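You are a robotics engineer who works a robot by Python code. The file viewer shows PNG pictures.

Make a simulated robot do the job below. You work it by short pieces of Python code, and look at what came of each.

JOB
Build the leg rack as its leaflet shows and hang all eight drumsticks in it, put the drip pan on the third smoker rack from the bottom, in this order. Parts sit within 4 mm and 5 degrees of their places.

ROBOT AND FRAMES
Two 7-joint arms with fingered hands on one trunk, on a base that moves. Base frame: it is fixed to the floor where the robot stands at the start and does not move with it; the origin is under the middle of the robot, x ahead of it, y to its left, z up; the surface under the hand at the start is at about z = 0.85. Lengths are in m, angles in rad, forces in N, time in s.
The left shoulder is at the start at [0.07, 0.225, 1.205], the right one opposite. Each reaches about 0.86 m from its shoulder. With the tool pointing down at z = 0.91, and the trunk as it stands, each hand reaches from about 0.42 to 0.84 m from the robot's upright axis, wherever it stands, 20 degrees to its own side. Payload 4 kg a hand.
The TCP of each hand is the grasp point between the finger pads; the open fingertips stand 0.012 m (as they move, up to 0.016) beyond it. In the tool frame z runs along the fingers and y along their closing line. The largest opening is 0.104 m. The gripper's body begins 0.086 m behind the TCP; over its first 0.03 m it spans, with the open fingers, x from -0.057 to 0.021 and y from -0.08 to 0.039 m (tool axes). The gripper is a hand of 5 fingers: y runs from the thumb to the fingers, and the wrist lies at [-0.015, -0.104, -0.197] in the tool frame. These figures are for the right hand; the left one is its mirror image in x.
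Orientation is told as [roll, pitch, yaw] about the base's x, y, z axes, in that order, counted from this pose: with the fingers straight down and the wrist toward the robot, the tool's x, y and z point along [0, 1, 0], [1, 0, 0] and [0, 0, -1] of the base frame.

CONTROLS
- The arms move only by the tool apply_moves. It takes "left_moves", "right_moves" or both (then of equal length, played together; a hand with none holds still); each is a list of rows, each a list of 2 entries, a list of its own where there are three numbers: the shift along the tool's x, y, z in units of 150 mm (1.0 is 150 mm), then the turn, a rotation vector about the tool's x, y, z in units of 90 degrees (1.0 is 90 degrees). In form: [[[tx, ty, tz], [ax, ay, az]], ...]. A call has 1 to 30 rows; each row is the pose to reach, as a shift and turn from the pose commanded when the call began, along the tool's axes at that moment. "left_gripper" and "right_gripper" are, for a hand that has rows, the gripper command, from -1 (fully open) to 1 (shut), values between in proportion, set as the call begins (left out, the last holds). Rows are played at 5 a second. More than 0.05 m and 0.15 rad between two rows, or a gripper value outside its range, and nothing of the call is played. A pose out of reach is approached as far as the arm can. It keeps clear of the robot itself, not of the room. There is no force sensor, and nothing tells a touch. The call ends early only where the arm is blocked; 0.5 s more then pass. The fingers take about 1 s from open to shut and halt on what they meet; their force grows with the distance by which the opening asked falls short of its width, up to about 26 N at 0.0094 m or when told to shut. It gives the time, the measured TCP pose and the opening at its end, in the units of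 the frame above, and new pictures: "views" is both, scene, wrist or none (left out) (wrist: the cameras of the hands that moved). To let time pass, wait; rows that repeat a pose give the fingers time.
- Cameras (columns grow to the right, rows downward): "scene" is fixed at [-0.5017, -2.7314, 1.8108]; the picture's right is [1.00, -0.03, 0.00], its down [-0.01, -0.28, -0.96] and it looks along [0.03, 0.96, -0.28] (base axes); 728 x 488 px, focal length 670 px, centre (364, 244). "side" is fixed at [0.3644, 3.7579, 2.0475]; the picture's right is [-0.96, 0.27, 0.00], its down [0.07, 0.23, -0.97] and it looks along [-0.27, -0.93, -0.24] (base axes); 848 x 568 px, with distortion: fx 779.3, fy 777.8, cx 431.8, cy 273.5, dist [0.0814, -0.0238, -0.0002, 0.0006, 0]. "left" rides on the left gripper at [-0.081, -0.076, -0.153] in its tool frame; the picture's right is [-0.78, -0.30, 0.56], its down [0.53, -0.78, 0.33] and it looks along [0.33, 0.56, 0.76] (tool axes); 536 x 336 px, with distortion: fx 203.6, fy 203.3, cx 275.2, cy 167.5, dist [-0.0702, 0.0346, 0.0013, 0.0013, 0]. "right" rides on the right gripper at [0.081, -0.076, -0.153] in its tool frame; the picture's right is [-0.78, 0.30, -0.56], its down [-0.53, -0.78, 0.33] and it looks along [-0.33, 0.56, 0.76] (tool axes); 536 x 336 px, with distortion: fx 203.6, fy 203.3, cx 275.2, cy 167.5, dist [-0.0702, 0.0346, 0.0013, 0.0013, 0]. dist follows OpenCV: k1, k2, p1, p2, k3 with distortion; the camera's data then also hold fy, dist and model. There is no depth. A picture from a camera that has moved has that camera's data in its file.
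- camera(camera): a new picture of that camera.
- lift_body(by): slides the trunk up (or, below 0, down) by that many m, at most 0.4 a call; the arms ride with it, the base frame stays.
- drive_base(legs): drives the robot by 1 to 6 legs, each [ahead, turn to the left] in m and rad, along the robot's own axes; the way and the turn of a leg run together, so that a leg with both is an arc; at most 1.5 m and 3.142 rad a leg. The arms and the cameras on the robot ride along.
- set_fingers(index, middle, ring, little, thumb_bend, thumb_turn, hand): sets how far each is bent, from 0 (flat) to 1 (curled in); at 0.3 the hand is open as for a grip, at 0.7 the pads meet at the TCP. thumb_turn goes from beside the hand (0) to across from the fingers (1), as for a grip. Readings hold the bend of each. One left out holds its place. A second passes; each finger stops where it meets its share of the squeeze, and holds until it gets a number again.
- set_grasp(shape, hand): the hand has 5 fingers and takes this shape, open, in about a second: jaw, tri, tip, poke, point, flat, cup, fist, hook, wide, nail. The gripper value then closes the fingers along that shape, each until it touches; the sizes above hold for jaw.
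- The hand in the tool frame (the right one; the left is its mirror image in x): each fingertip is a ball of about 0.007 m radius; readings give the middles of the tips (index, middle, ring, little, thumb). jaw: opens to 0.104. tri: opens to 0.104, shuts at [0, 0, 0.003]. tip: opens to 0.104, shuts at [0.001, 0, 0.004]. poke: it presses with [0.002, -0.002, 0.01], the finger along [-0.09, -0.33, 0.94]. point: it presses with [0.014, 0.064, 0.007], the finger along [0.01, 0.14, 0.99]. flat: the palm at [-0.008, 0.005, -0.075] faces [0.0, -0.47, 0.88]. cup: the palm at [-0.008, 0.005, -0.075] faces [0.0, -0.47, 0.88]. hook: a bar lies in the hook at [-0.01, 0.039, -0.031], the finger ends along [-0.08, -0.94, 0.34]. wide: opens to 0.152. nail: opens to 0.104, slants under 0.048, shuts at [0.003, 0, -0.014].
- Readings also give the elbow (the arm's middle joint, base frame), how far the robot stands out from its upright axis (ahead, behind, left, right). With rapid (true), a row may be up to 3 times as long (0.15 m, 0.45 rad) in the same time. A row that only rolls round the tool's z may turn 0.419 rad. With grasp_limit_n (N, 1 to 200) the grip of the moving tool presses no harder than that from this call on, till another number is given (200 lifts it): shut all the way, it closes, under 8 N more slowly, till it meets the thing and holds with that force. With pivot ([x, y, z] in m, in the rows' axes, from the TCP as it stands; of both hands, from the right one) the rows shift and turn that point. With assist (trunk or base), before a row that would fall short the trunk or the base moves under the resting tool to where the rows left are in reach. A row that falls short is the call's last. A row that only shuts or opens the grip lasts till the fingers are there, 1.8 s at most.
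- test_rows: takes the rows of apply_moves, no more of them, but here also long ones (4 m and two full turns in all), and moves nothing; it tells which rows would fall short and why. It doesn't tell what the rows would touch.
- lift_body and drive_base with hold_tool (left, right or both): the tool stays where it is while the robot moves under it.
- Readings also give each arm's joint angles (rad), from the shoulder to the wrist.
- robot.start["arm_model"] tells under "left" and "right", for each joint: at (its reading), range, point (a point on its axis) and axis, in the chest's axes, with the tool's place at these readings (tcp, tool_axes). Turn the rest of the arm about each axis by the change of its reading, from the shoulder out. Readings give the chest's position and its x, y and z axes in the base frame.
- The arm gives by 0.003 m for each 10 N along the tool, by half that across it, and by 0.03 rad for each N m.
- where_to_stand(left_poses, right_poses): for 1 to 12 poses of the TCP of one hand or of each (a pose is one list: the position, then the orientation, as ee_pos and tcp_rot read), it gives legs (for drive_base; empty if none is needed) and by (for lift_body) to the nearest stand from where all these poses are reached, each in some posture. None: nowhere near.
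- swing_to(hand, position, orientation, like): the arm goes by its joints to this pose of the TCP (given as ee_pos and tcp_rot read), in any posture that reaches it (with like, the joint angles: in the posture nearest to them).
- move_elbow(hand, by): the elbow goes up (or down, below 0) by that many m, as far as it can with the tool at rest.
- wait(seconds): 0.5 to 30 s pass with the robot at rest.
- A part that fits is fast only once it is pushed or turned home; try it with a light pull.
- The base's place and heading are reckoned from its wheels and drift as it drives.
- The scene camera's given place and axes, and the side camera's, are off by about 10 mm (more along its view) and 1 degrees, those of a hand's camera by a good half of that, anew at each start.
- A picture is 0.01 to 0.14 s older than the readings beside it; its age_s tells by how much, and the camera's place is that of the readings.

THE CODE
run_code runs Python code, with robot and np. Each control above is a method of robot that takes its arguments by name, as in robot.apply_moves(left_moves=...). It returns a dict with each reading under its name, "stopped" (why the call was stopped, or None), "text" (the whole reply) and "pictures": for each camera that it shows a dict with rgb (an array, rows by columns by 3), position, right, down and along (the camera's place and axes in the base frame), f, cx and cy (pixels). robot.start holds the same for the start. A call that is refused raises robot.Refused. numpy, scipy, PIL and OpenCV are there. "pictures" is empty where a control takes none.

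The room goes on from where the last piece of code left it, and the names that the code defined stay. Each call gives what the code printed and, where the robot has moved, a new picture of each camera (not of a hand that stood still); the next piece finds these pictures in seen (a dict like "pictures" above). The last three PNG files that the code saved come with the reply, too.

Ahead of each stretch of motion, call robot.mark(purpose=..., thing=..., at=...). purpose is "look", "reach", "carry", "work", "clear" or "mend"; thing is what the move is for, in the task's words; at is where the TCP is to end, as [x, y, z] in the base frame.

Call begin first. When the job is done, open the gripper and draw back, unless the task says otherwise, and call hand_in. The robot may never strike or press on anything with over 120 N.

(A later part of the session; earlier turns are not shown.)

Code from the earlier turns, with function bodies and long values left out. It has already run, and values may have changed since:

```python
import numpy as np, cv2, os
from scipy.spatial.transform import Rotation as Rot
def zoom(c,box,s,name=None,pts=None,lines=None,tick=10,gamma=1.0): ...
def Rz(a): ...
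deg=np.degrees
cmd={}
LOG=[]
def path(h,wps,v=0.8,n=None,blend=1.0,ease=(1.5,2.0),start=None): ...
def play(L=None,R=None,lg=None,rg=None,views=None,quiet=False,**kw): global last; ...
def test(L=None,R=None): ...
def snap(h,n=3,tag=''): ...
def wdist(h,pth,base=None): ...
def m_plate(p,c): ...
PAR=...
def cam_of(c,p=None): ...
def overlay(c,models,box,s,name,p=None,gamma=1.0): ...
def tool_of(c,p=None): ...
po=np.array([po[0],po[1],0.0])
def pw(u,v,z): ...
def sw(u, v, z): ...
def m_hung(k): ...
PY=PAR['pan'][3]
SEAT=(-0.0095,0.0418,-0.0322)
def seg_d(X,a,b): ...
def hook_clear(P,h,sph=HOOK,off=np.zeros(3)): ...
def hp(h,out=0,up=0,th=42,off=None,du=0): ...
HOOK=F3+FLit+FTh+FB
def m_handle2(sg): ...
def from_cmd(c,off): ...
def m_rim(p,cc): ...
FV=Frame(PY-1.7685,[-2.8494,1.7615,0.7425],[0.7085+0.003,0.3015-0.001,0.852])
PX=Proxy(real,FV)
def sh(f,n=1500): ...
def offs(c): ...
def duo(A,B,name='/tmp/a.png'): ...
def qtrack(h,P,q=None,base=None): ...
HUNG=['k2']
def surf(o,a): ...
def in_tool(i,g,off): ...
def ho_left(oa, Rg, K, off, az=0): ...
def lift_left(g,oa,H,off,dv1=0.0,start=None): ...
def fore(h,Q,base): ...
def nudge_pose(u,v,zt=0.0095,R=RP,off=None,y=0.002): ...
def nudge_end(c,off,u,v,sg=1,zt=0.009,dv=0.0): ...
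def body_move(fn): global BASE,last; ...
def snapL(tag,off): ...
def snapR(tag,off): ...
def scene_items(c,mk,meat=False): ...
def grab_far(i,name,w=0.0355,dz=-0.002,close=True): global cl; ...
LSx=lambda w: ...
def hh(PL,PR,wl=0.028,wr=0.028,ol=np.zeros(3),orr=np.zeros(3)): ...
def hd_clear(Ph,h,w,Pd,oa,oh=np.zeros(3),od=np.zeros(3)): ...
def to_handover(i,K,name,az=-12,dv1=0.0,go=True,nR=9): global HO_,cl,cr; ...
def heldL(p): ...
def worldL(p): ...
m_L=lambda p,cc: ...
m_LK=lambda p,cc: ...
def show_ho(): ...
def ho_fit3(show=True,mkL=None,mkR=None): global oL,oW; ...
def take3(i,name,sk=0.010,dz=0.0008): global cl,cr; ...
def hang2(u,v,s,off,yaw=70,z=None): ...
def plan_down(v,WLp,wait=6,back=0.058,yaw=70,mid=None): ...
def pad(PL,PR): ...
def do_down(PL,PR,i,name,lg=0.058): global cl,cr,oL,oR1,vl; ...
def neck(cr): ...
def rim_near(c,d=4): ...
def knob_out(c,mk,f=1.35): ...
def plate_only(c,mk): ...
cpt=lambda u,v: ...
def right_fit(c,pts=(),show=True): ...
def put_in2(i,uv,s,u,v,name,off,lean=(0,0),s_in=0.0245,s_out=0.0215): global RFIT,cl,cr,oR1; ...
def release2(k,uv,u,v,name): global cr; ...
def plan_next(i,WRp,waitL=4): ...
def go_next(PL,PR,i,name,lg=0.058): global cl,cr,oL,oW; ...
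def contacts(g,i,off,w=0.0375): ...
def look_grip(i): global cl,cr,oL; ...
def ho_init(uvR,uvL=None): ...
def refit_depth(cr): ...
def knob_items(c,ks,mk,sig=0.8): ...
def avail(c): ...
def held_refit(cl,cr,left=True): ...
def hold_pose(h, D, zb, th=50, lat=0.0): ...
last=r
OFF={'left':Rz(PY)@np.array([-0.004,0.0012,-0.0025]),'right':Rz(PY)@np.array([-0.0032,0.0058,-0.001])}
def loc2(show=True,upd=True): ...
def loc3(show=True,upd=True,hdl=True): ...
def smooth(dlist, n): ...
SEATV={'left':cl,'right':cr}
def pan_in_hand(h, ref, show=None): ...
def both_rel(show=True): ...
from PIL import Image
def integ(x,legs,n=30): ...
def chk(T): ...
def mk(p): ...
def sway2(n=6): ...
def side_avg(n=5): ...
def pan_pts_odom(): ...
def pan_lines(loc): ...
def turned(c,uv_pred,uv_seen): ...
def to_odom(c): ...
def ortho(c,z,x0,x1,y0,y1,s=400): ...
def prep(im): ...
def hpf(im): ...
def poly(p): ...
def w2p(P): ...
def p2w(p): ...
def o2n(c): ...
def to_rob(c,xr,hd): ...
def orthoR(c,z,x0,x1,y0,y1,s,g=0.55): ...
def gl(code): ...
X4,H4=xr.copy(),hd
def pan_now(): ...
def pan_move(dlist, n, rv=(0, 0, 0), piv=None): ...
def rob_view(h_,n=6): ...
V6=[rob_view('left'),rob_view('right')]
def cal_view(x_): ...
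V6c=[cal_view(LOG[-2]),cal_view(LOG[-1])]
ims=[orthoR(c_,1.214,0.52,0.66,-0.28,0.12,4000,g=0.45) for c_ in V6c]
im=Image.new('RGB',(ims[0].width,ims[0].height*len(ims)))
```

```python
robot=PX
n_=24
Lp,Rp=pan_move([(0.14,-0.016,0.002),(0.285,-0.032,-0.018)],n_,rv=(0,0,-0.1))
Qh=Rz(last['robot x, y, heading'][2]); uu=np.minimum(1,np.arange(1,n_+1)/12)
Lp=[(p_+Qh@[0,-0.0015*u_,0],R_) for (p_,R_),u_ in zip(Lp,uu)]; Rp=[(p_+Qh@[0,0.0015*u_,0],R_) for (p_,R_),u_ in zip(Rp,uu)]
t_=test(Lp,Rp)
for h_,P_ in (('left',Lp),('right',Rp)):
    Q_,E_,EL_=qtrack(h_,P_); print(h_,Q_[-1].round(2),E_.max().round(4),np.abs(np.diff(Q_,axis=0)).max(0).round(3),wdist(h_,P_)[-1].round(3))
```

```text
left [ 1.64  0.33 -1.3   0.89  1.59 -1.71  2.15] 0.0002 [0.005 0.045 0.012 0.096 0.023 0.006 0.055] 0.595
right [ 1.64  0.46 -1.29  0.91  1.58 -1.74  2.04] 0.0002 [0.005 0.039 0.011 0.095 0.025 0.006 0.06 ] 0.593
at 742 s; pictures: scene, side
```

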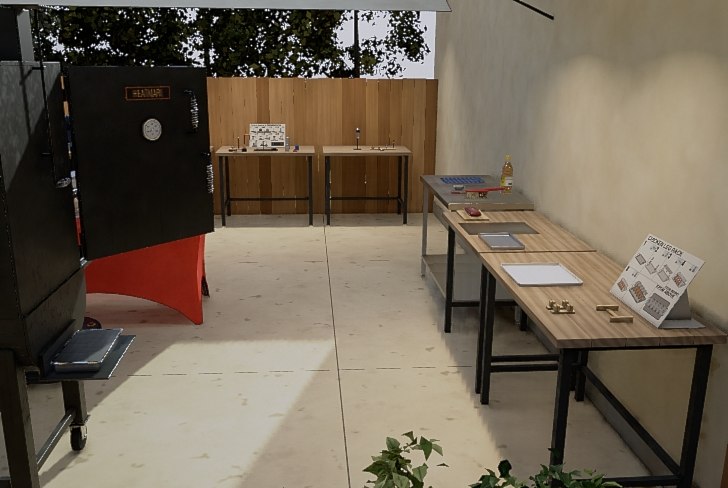

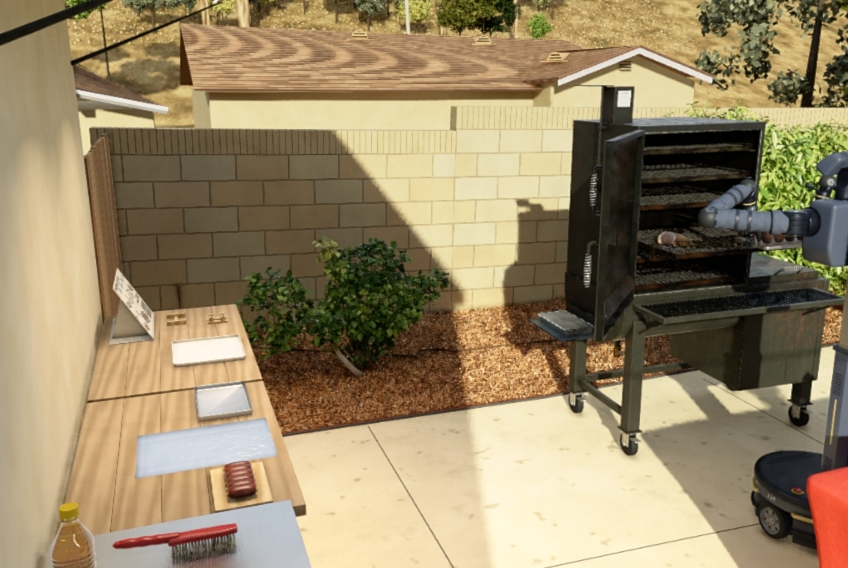

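```python
robot=PX
tx=t_ if isinstance(t_,str) else t_['text']; print(tx[:120])
assert tx.startswith('every row is in reach')
r=play(Lp,Rp)
print(sway2(5).T)
both_rel()
V7c=[cal_view(LOG[-2]),cal_view(LOG[-1])]; print([(v_['position'].round(4)) for v_ in V7c])
ims=[orthoR(c_,1.22,0.52,0.98,-0.32,0.48,1500,g=0.45) for c_ in V7c]
im=Image.new('RGB',(ims[0].width,ims[0].height*len(ims)))
for j,I_ in enumerate(ims): im.paste(I_,(0,j*ims[0].height))
im.save('/tmp/b.png')
```

```text
every row is in reach
left fingertips at the last pose, as now bent (base frame): [[-2.066, 0.327, 1.317], [-2.071, 0.34
t 747.1 stopped None chest [-0.1143, -0.2383, 1.5551] base [np.float64(-0.1084), np.float64(-0.2378), np.float64(3.069839468917202)]
  left pos [-0.7936, -0.2889, 1.4363] err mm [ -1.6  -3.1 -12.2] deg [ 2.5 -0.7 -0. ] w 0.0353 q [1.581, 0.361, -1.243, 0.92, 1.567, -1.688, 2.145] elb [-0.5163, -0.5301, 1.5661]
  right pos [-0.7735, -0.0178, 1.4365] err mm [ -1.5   2.7 -12. ] deg [-3.  -0.1 -0.2] w 0.0361 q [1.576, 0.478, -1.229, 0.922, 1.571, -1.717, 2.025] elb [-0.4566, 0.1501, 1.5653]
[[ 756.  756.  756.  756.  756.]
 [-242. -242. -242. -242. -242.]
 [1486. 1486. 1486. 1486. 1486.]]
left pan bottom centre (robot frame) [ 0.6724 -0.0347  1.3658] far up 1.95 left up 0.24 yaw 0.37 bar in tool [ 0.0106  0.0395 -0.0302]
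right pan bottom centre (robot frame) [ 0.6712 -0.0333  1.3656] far up 1.15 left up 0.07 yaw 0.09 bar in tool [-0.0091  0.0401 -0.0287]
[array([0.7551, 0.1723, 1.4855]), array([ 0.7557, -0.2369,  1.4785])]
at 747 s; pictures: scene, right, left, side, a.png, b.png
```

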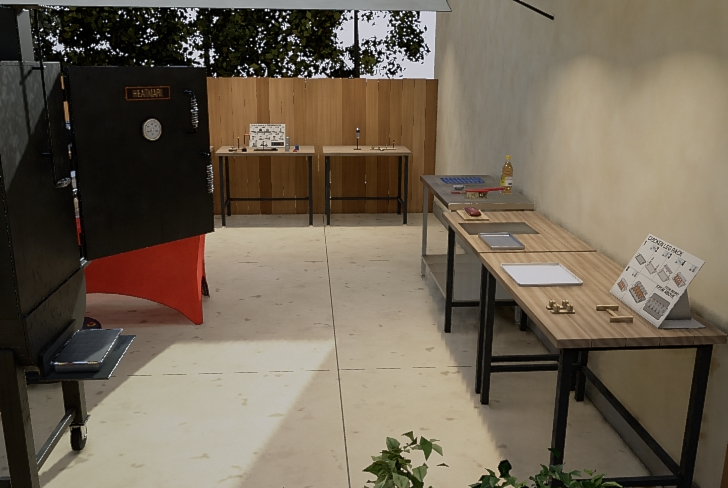

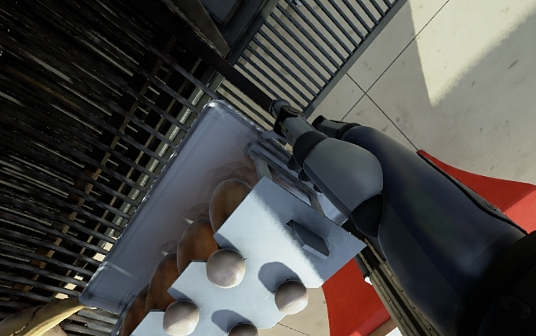

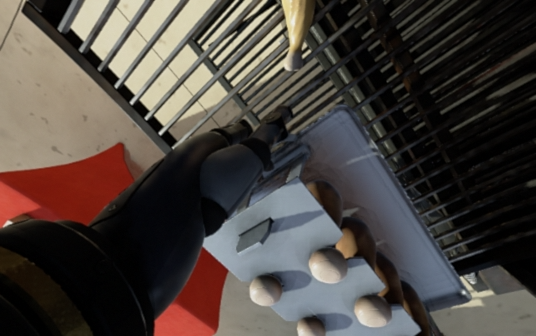

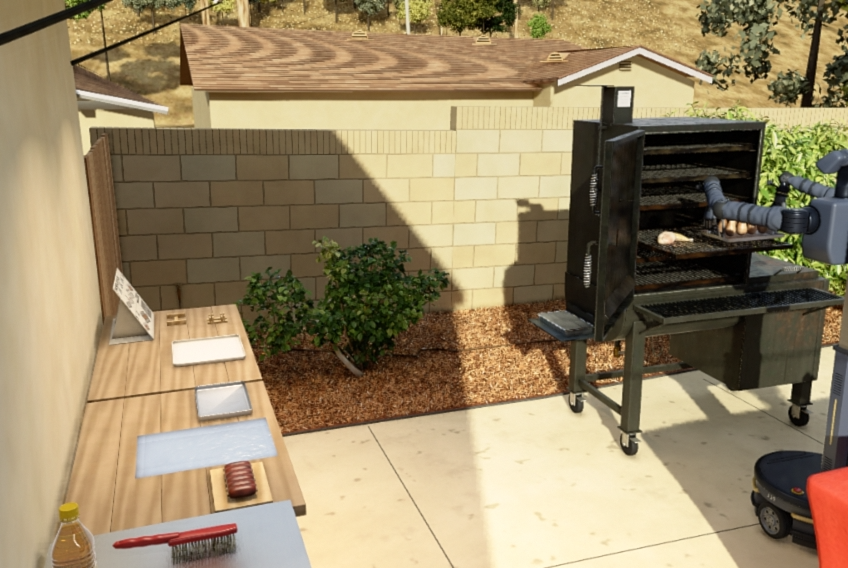

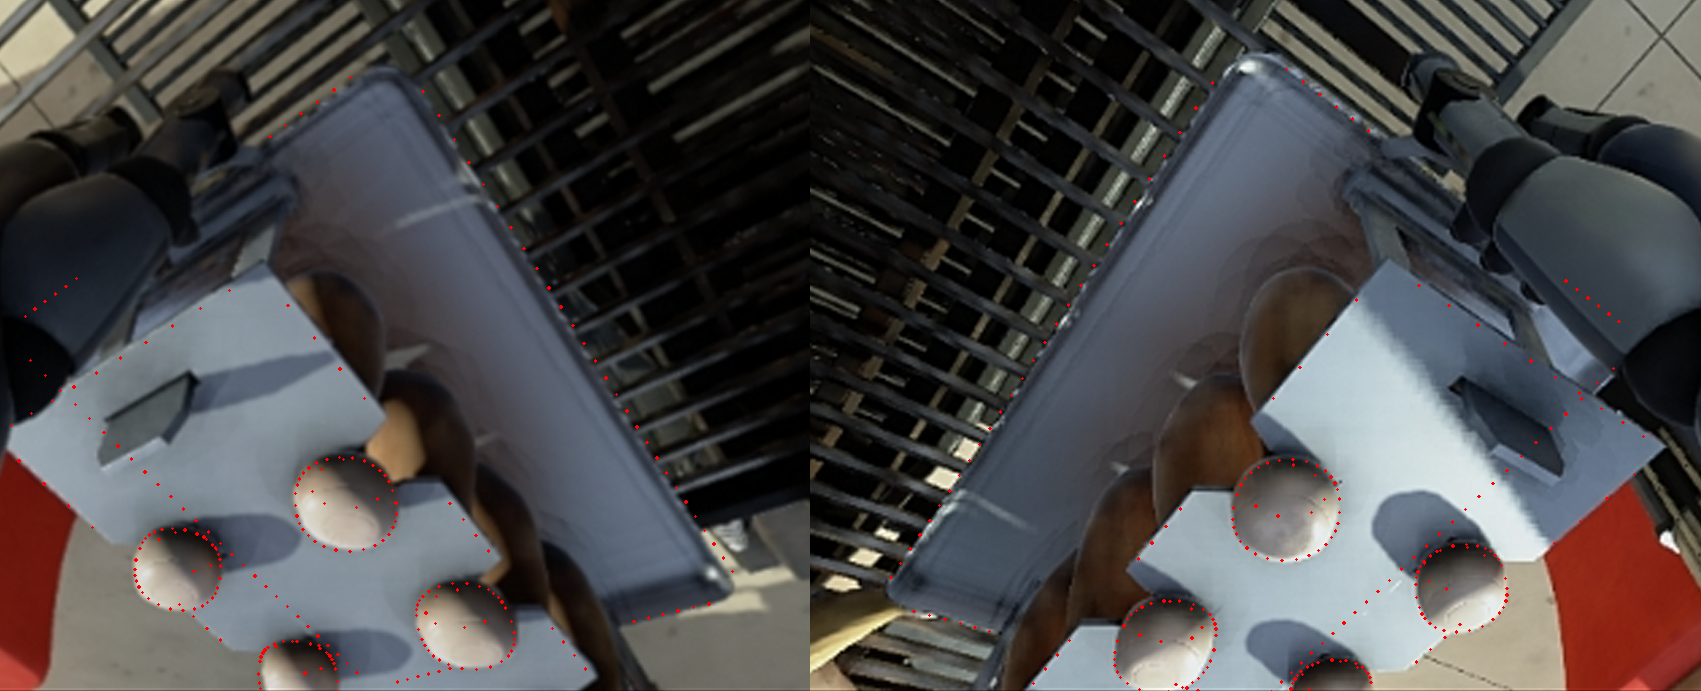

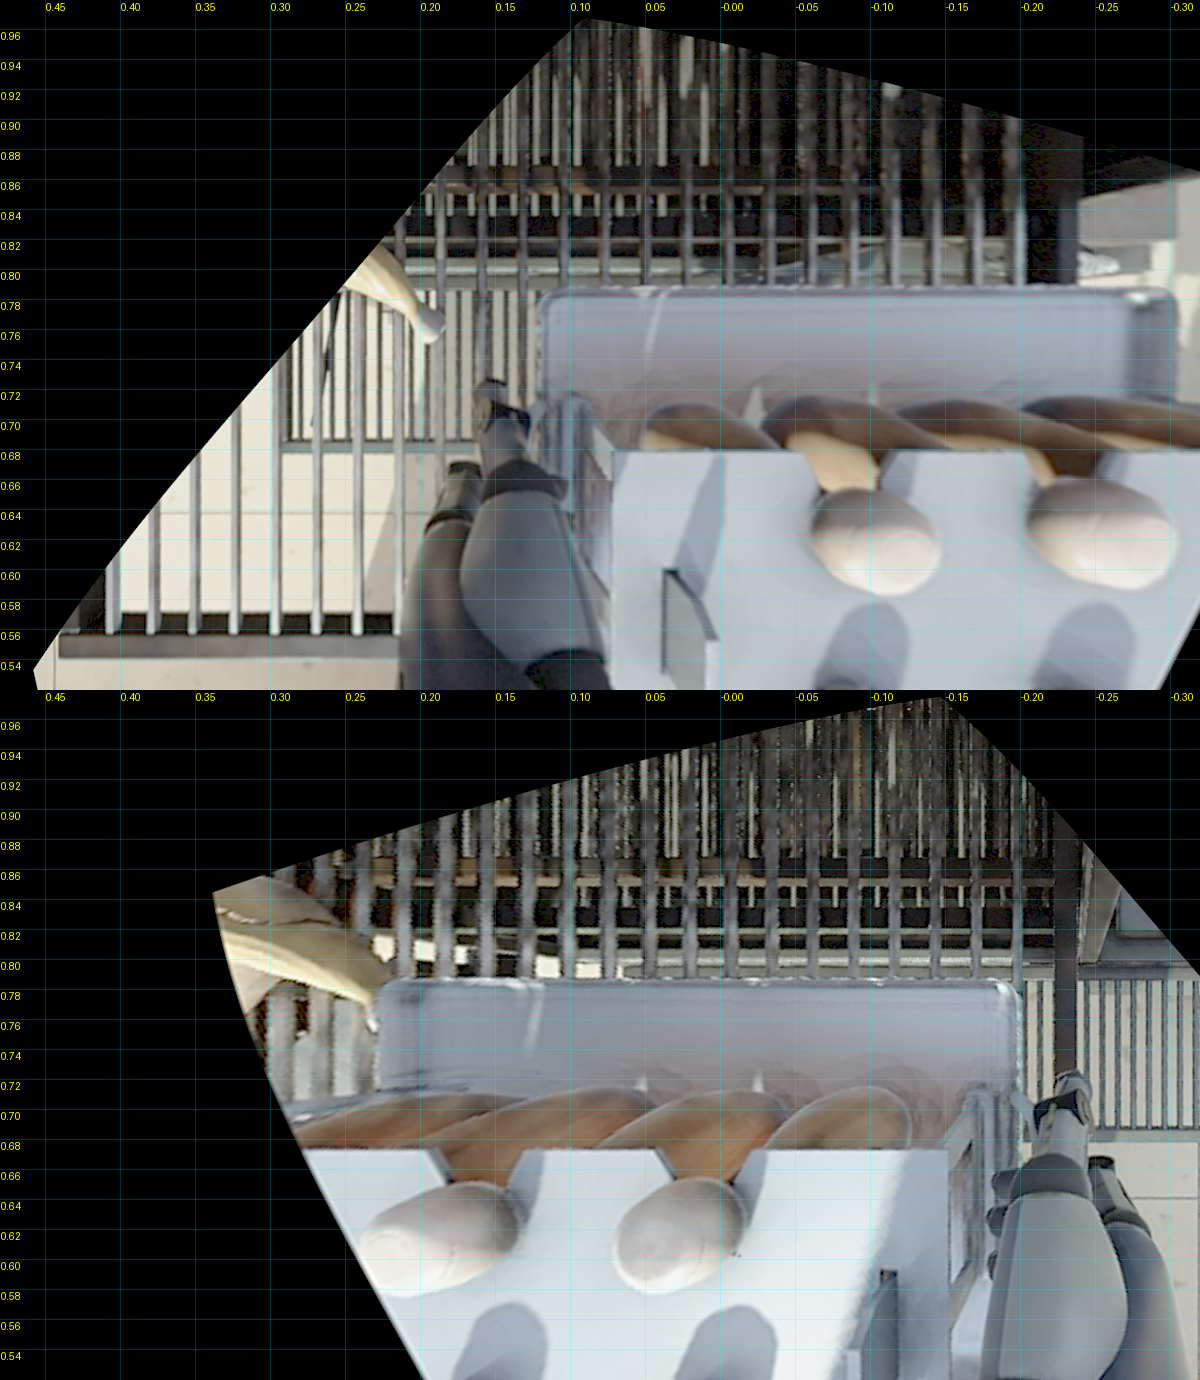

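```python
robot=PX
Lp,Rp=pan_move([(0,0,-0.015),(0,0,-0.031)],8,rv=(-0.1,1.4,-0.1))
# a slow last part, through the touch and until the hooks are unloaded
zz=np.array([0.0012,0.0028,0.0044,0.006,0.0076,0.0092,0.0108,0.012,0.0128,0.013])
Lp=Lp+[(Lp[-1][0]-[0,0,z_],Lp[-1][1]) for z_ in zz]; Rp=Rp+[(Rp[-1][0]-[0,0,z_],Rp[-1][1]) for z_ in zz]
t_=test(Lp,Rp); tx=t_ if isinstance(t_,str) else t_['text']; assert tx.startswith('every row is in reach'),tx
r=play(Lp,Rp)
both_rel()
V8c=[cal_view(LOG[-2]),cal_view(LOG[-1])]; print([(v_['position'].round(4)) for v_ in V8c])
print(last['left_bend'],last['right_bend'],last['left_tcp_rot'],last['right_tcp_rot'])
S8=side_avg(); S8['h']='side'
zoom(S8,(640,170,820,290),8,'/tmp/b.png',gamma=0.7,tick=0)
```

```text
t 751.1 stopped None chest [-0.1112, -0.2381, 1.555] base [np.float64(-0.1084), np.float64(-0.2378), np.float64(3.069839468917202)]
  left pos [-0.7905, -0.2881, 1.4002] err mm [ 2.3 -2.3 -3.9] deg [ 2.1 -0.1 -0.1] w 0.036 q [1.518, 0.356, -1.248, 0.915, 1.541, -1.651, 2.128] elb [-0.5174, -0.5273, 1.5472]
  right pos [-0.7704, -0.0198, 1.3988] err mm [ 1.9  0.7 -5.8] deg [-2.3 -0.  -0.3] w 0.0355 q [1.515, 0.469, -1.236, 0.915, 1.545, -1.686, 2.016] elb [-0.4567, 0.1467, 1.5485]
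left pan bottom centre (robot frame) [ 0.6703 -0.0333  1.3333] far up 0.45 left up 0.37 yaw 0.24 bar in tool [ 0.0077  0.0382 -0.0342]
right pan bottom centre (robot frame) [ 0.6694 -0.0321  1.332 ] far up -0.12 left up 0.39 yaw -0.24 bar in tool [-0.0071  0.039  -0.0306]
[array([0.7554, 0.1699, 1.4485]), array([ 0.7565, -0.2343,  1.4392])]
[0.58, 0.52, 0.57, 0.19, 0.74, 0.14] [0.59, 0.52, 0.57, 0.18, 0.78, 0.13] [-0.0129999999999999, 0.8810000000000002, -1.651345838262384] [0.0050000000000001155, 0.871, 1.4988394689172027]
at 751 s; pictures: scene, right, left, side, a.png, b.png
```

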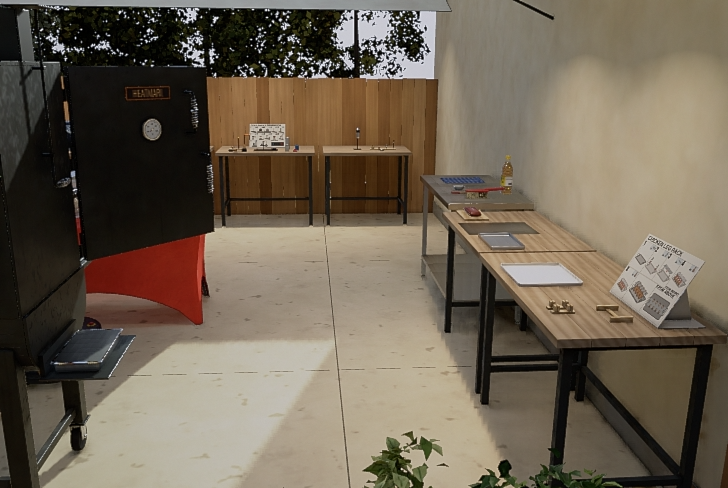

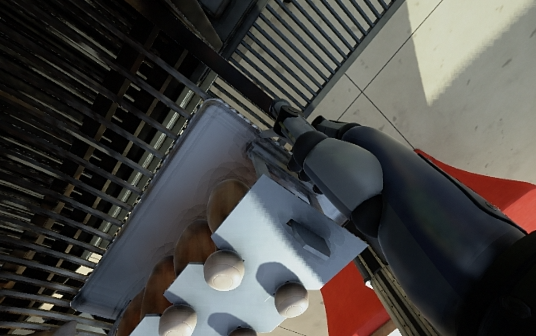

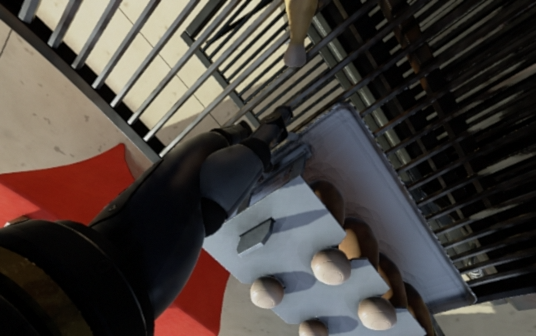

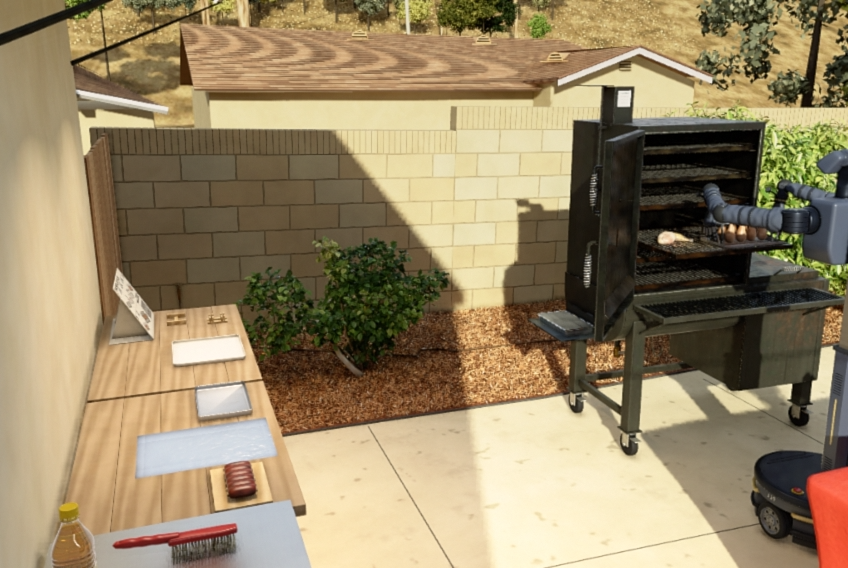

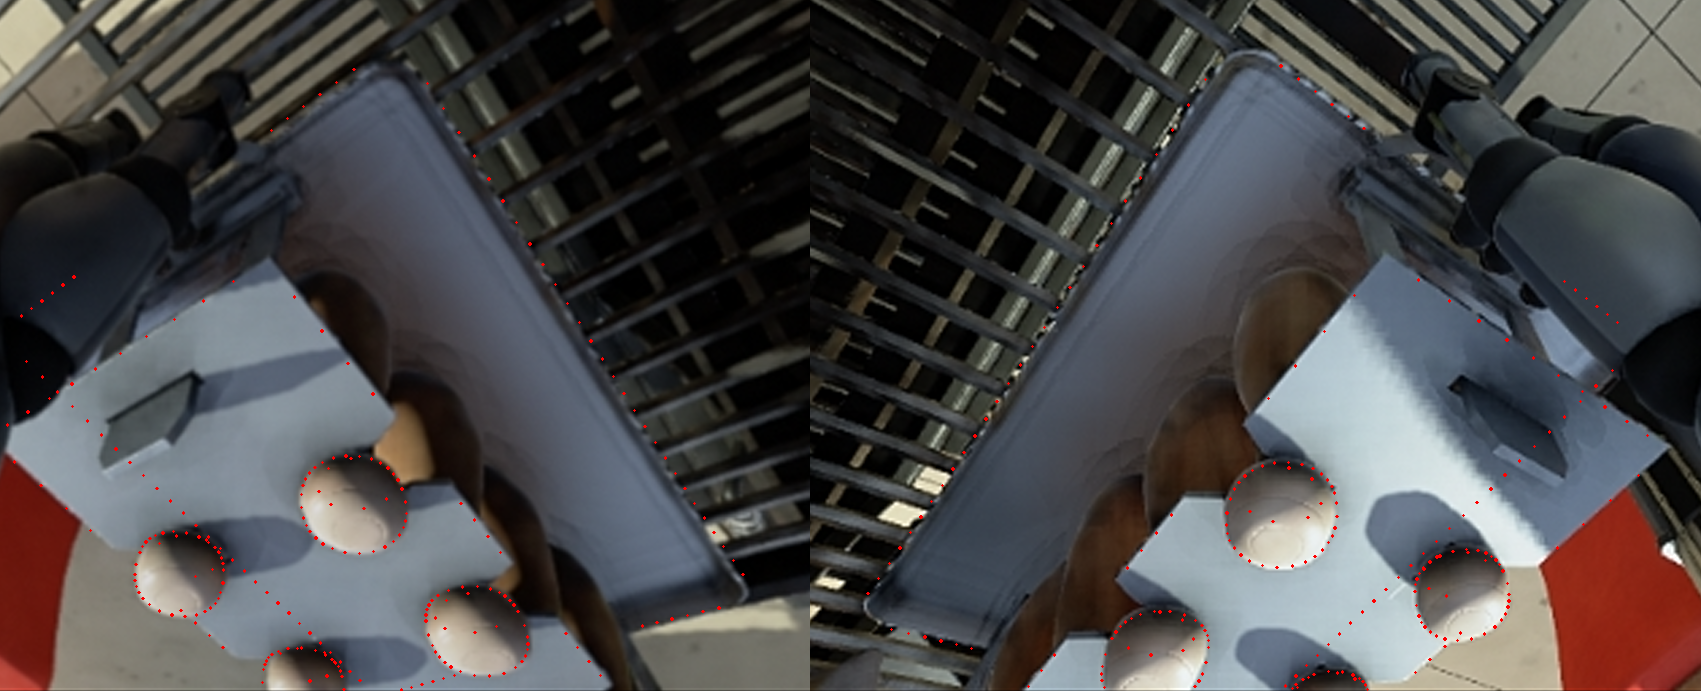

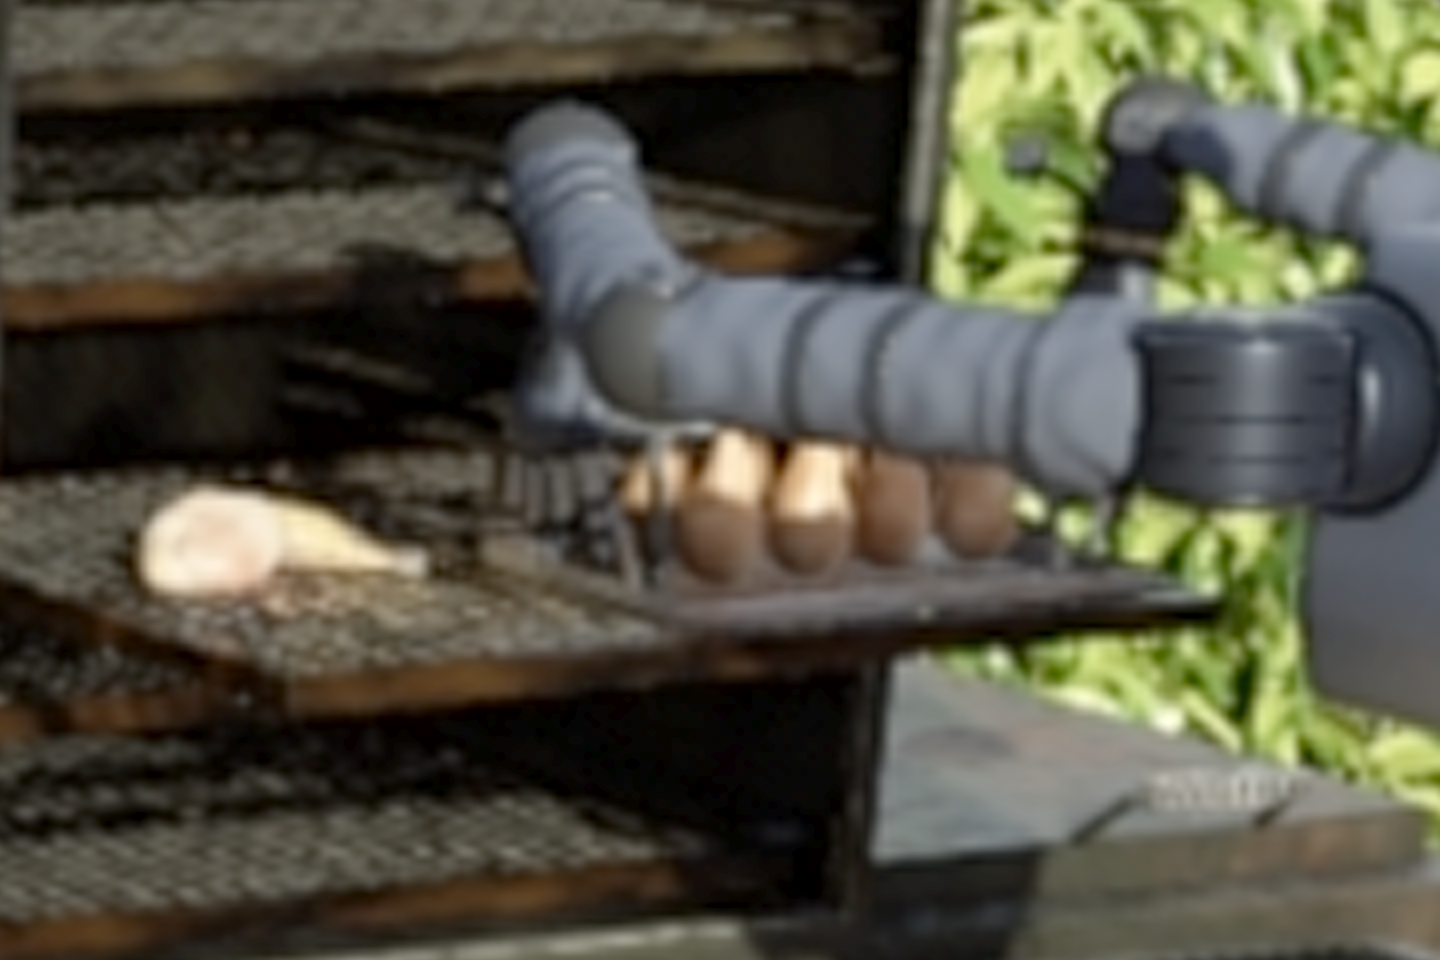

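```python
robot=PX
for f_ in (type(FV).P,type(FV).inv,type(FV).__init__,hook_clear,offs,from_cmd,pw,sw,snap,tool_of,nudge_pose,nudge_end,plate_only,loc3): 
    try: sh(f_)
    except Exception as e_: print(f_,e_)
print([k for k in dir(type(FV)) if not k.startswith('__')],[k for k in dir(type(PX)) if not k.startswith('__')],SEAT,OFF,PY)
```

```text
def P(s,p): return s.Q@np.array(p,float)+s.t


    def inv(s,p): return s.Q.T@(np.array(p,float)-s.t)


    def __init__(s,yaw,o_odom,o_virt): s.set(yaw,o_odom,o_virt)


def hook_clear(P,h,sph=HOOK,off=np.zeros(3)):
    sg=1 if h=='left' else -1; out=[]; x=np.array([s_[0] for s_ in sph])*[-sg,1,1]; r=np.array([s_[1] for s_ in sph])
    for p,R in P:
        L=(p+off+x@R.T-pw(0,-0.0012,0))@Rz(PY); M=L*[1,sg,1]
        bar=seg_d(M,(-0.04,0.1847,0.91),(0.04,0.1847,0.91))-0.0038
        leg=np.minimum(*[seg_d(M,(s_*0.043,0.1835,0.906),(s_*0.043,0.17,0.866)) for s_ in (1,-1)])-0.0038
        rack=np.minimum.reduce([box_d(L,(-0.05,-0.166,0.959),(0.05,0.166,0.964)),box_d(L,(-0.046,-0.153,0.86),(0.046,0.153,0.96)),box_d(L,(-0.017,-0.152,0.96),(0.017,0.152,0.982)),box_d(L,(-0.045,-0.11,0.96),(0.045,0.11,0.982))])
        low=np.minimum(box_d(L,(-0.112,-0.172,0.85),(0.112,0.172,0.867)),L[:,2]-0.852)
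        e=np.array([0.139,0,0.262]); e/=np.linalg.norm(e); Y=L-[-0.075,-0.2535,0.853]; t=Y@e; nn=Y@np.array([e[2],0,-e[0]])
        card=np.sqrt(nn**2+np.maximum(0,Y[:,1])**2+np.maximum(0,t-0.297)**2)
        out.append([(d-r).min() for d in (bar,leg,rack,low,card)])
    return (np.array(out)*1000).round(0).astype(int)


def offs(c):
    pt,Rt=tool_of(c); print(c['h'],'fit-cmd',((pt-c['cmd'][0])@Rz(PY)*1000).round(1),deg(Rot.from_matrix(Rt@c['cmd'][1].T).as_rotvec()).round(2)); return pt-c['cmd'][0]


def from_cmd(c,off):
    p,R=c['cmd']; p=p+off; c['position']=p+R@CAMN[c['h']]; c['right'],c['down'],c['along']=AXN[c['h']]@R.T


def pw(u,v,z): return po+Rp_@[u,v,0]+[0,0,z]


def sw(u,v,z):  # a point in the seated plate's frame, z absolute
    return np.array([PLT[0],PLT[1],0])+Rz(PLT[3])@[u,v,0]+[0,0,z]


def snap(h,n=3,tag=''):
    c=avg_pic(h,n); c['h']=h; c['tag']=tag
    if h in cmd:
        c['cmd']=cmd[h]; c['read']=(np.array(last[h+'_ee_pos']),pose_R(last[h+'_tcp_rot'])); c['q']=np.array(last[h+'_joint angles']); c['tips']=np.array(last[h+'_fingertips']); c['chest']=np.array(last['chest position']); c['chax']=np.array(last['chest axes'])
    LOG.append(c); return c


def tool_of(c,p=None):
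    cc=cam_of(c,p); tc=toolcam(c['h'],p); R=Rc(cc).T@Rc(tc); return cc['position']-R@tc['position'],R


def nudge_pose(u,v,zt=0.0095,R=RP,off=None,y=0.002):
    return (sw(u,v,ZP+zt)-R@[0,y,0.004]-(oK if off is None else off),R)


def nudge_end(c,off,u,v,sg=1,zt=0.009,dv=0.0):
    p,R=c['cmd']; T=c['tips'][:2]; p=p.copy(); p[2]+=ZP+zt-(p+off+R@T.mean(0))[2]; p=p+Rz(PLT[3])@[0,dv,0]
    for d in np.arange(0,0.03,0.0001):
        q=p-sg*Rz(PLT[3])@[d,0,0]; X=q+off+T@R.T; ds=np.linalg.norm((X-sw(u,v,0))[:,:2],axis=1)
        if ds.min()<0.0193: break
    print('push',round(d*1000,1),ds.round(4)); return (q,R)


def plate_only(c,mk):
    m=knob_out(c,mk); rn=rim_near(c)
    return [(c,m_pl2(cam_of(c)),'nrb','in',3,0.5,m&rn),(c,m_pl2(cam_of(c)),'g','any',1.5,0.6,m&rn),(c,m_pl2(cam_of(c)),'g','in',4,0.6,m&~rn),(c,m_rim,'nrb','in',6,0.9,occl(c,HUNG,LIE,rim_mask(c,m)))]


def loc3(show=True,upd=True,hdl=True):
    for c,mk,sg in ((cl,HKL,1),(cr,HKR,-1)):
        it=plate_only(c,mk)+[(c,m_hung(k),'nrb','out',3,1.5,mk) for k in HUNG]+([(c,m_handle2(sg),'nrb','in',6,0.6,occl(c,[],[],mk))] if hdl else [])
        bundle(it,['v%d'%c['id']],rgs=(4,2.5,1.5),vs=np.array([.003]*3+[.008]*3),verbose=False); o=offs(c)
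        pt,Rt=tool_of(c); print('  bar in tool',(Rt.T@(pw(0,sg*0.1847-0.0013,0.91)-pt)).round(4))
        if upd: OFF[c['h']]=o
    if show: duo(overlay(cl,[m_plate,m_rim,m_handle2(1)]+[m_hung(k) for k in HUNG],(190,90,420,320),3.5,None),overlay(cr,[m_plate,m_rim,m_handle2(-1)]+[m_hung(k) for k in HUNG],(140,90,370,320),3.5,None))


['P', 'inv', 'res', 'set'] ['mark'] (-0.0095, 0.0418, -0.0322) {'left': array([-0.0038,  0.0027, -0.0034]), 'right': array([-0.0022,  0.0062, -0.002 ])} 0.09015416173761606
at 751 s; pictures: none, as the robot has not moved
```

```python
robot=PX
sh(type(FV).set); sh(type(FV).res)
import copy
FV_RED=copy.deepcopy(FV)
ctr_o=FV.inv(pan_now()); yaw_o=np.mean([np.arctan2(SEATV[h_]['A'][1,0]*np.cos(3.0)-SEATV[h_]['A'][0,0]*np.sin(3.0),SEATV[h_]['A'][0,0]*np.cos(3.0)+SEATV[h_]['A'][1,0]*np.sin(3.0))+3.0 for h_ in SEATV])-FV.a
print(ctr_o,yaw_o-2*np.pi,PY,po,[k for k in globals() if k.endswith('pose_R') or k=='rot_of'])
```

```text
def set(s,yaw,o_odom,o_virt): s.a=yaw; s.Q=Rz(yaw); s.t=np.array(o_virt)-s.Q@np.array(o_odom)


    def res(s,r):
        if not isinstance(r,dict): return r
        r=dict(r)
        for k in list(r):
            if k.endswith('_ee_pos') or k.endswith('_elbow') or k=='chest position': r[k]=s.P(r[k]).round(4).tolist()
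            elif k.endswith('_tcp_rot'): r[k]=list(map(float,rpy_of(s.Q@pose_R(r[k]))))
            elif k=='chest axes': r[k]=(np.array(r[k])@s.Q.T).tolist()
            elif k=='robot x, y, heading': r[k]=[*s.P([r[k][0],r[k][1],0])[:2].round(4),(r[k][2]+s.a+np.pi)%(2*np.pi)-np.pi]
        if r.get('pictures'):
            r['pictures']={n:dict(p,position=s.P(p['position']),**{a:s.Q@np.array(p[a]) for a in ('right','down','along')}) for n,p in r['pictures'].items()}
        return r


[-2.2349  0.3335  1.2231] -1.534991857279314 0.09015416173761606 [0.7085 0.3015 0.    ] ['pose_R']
at 751 s; pictures: none, as the robot has not moved
```

```python
robot=PX
FV.set(PY-yaw_o,ctr_o,pw(0,0,0.852))
G=type(FV)(FV.a-FV_RED.a,FV_RED.P([0,0,0]),FV.P([0,0,0]))
for h_ in cmd: cmd[h_]=(G.P(cmd[h_][0]),G.Q@cmd[h_][1])
last=G.res(last); BASE=(last['chest position'][0],last['chest position'][1],last['robot x, y, heading'][2],last['chest position'][2]); print(BASE,last['robot x, y, heading'])
cl=snap('left',5,'set'); cl['id']=len(LOG)-1; cr=snap('right',5,'set'); cr['id']=len(LOG)-1
for c_ in (cl,cr):
    PAR['v%d'%c_['id']]=np.zeros(6); print(c_['h'],'read-cmd',((c_['read'][0]-c_['cmd'][0])@Rz(PY)*1000).round(1),deg(Rot.from_matrix(c_['read'][1]@c_['cmd'][1].T).as_rotvec()).round(2),np.round(c_['position'],3))
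loc3()
```

```text
(0.0411, 0.2745, np.float64(0.09014601901693009), 1.0744) [np.float64(0.0384), np.float64(0.2737), np.float64(0.09014601901693009)]
left read-cmd [-2.4  2.1 -3.9] [-2.05 -0.27 -0.05] [0.777 0.507 1.076]
right read-cmd [-1.9 -0.9 -5.8] [ 2.29  0.42 -0.33] [0.813 0.103 1.075]
left fit-cmd [-1.8  3.2 -5.4] [-2.44  0.15 -0.36]
  bar in tool [ 0.0078  0.0382 -0.0341]
right fit-cmd [-1.3 -0.9 -4.5] [ 2.03  0.38 -0.25]
  bar in tool [-0.0066  0.0388 -0.031 ]
at 751 s; pictures: a.png
```

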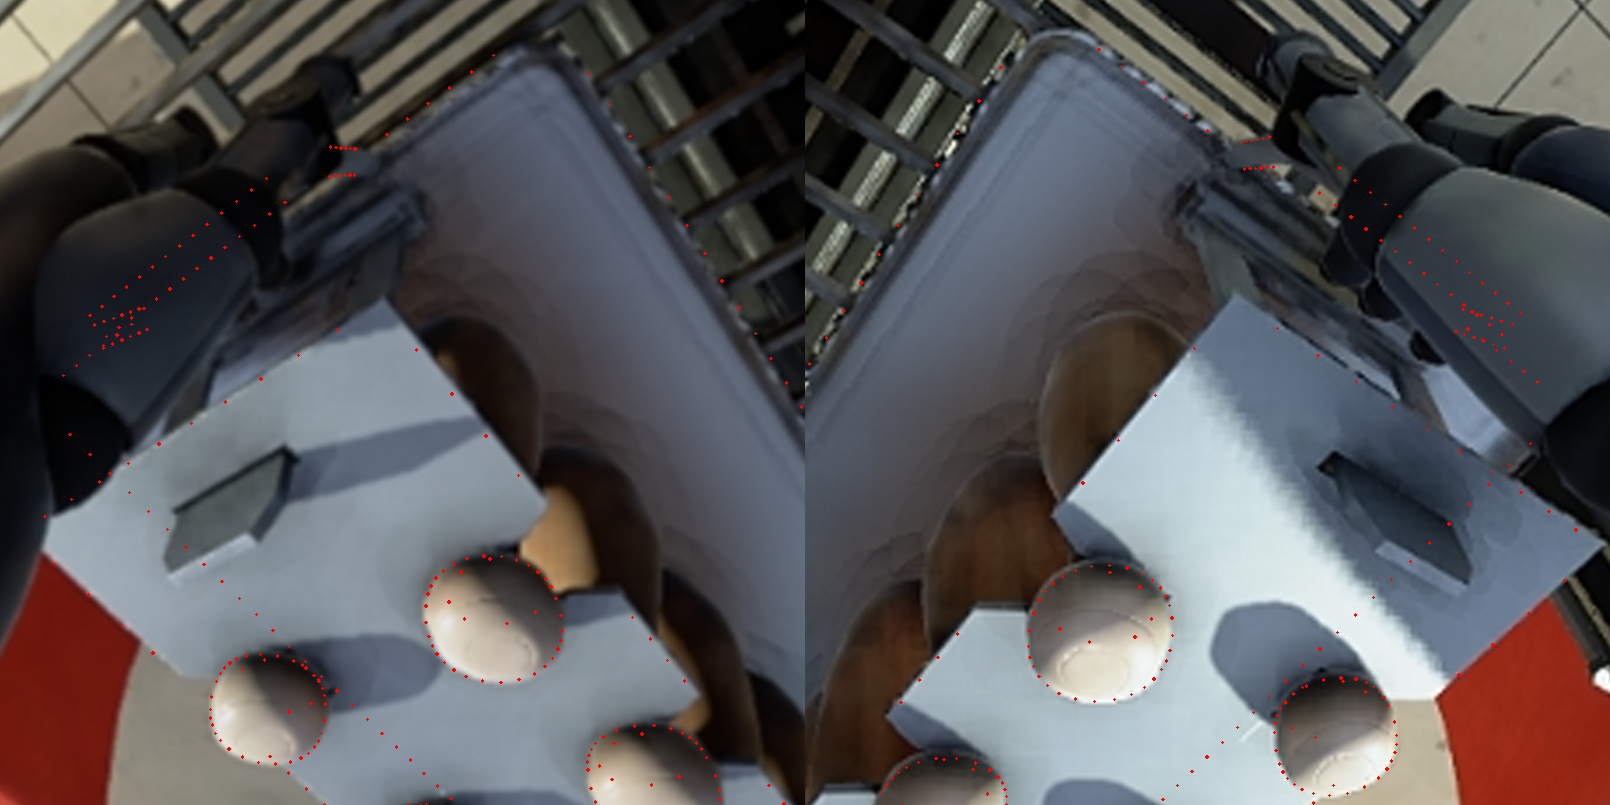

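```python
robot=PX
for c_ in (cl,cr):
    pt,Rt=tool_of(c_); cmd[c_['h']]=(pt,Rt); OFF[c_['h']]=np.zeros(3)
EX=[(0.003,-0.009,48),(0.012,-0.0105,41),(0.021,-0.0105,35),(0.037,-0.007,32),(0.038,0.03,30),(0.03,0.12,30)]
def legclear(P_):
    x_=np.array([s_[0] for s_ in HOOK])*[-1,1,1]; r_=np.array([s_[1] for s_ in HOOK]); o_=[]
    for p_,R_ in P_:
        L_=(p_+x_@R_.T-pw(0,0,0))@Rz(PY); o_.append(min((seg_d(L_,(0.092,0.226,0.864),(0.125,0.262,0.872))-0.014-r_).min(),(seg_d(L_,(0.125,0.262,0.872),(0.16,0.37,0.88))-0.03-r_).min()))
    return (np.array(o_)*1000).round(0)
PEX={}
for h_ in ('left','right'):
    w_=[hp(h_,*e_) for e_ in EX]
    P1=path(h_,w_[:4],n=10,blend=0.3,ease=(1.5,0.6)); P2=path(h_,w_[4:],n=7,start=P1[-1],ease=(1.5,2)); PEX[h_]=P1+P2
    print(h_); print(hook_clear([cmd[h_]]+PEX[h_],h_)[:,:4].T); Q_,E_,EL_=qtrack(h_,PEX[h_]); print(Q_[-1].round(2),E_.max().round(4),wdist(h_,PEX[h_]).round(3))
print(legclear(PEX['left']))
t_=test(PEX['left'],PEX['right']); print((t_ if isinstance(t_,str) else t_['text'])[:200])
```

```text
left
[[  3   4   5   6   6   5   5   6   7   9  15  11  12  27  48  70  87  93]
 [  7   8  10  12  13  13  14  14  15  18  23  22  28  44  64  85  99 104]
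 [  5   5   8  10  12  12  12  12  14  18  24  28  38  32  30  36  47  49]
 [ 13  13  11  11  12  13  13  14  17  20  22  31  55  75  97 119 136 141]]
[ 1.8   0.15 -1.39  0.61  1.41 -1.93  2.01] 0.0002 [0.594 0.595 0.596 0.596 0.597 0.597 0.598 0.598 0.598 0.598 0.599 0.602 0.606 0.61  0.616 0.621 0.622]
right
[[  0   2   5   6   5   5   5   6   7  10  15  11  12  28  48  70  87  93]
 [  9   9  11  13  13  14  14  14  15  18  23  22  28  44  64  85  99 104]
 [  7   7   9  12  12  12  12  13  15  18  25  28  38  32  30  36  47  49]
 [ 17  14  12  12  12  13  13  15  18  20  22  31  55  75  97 119 136 141]]
[ 1.79  0.29 -1.38  0.68  1.39 -1.94  1.93] 0.0002 [0.592 0.593 0.594 0.593 0.593 0.593 0.593 0.593 0.593 0.593 0.594 0.597 0.6   0.605 0.61  0.615 0.616]
[ 39.  36.  34.  33.  32.  31.  31.  30.  31.  33.  40.  61.  80. 100. 121. 137. 142.]
every row is in reach
left fingertips at the last pose, as now bent (base frame): [[-2.037, 0.327, 1.392], [-2.039, 0.344, 1.385], [-2.042, 0.361, 1.392], [-2.011, 0.385, 1.384], [-2.011, 0.286, 1.407
at 751 s; pictures: scene, side
```

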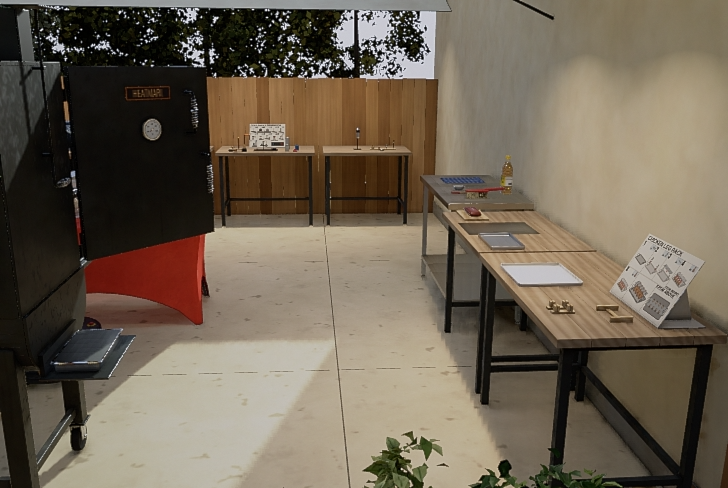

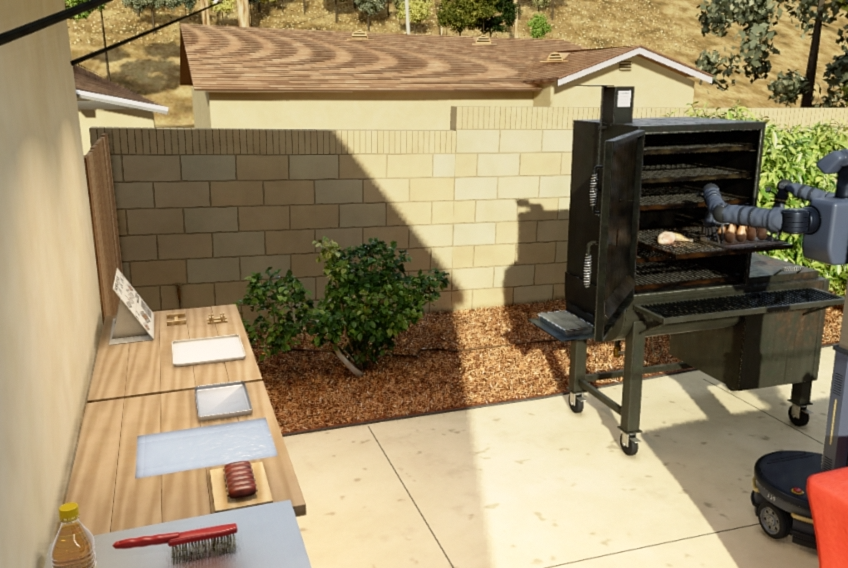

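```python
robot=PX
PE={h_:path(h_,[hp(h_,*e_) for e_ in EX[:4]],n=10,blend=0.3,ease=(1.5,1.5)) for h_ in ('left','right')}
for h_ in PE: print(hook_clear(PE[h_],h_)[:,:4].min(0))
robot.mark(purpose='clear',thing='drip pan',at=list(PE['right'][-1][0]))
r=play(PE['left'],PE['right'])
cl=snap('left',4,'out'); cl['id']=len(LOG)-1; cr=snap('right',4,'out'); cr['id']=len(LOG)-1
for c_ in (cl,cr): PAR['v%d'%c_['id']]=np.zeros(6); from_cmd(c_,np.zeros(3))
loc3(show=False)
duo(overlay(cl,[m_plate,m_rim,m_handle2(1)]+[m_hung(k) for k in HUNG],(170,60,500,336),2.5,None),overlay(cr,[m_plate,m_rim,m_handle2(-1)]+[m_hung(k) for k in HUNG],(50,60,380,336),2.5,None))
```

```text
[ 4  8  5 11]
[ 2  9  7 12]
t 754.3 stopped None chest [0.0393, 0.2739, 1.0757] base [np.float64(0.0384), np.float64(0.2737), np.float64(0.09014601901693009)]
  left pos [0.7007, 0.4698, 0.8968] err mm [-2.1  0.3 -1. ] deg [ 0.6 -0.2  0.6] w 0.0355 q [1.574, 0.288, -1.391, 0.873, 1.372, -1.761, 2.143] elb [0.4036, 0.6063, 1.0799]
  right pos [0.7308, 0.1311, 0.8958] err mm [-2.5 -1.4 -2. ] deg [ 0.1  0.  -0. ] w 0.0363 q [1.559, 0.417, -1.37, 0.897, 1.361, -1.754, 2.026] elb [0.4472, -0.0313, 1.0727]
left fit-cmd [-2.3  0.8 -0.4] [0.4  0.44 0.29]
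  bar in tool [ 0.0072  0.006  -0.0183]
right fit-cmd [-0.1  2.4 -1. ] [-0.65  0.37  0.2 ]
  bar in tool [-0.0096  0.0085 -0.0205]
at 754 s; pictures: scene, right, left, side, a.png
```

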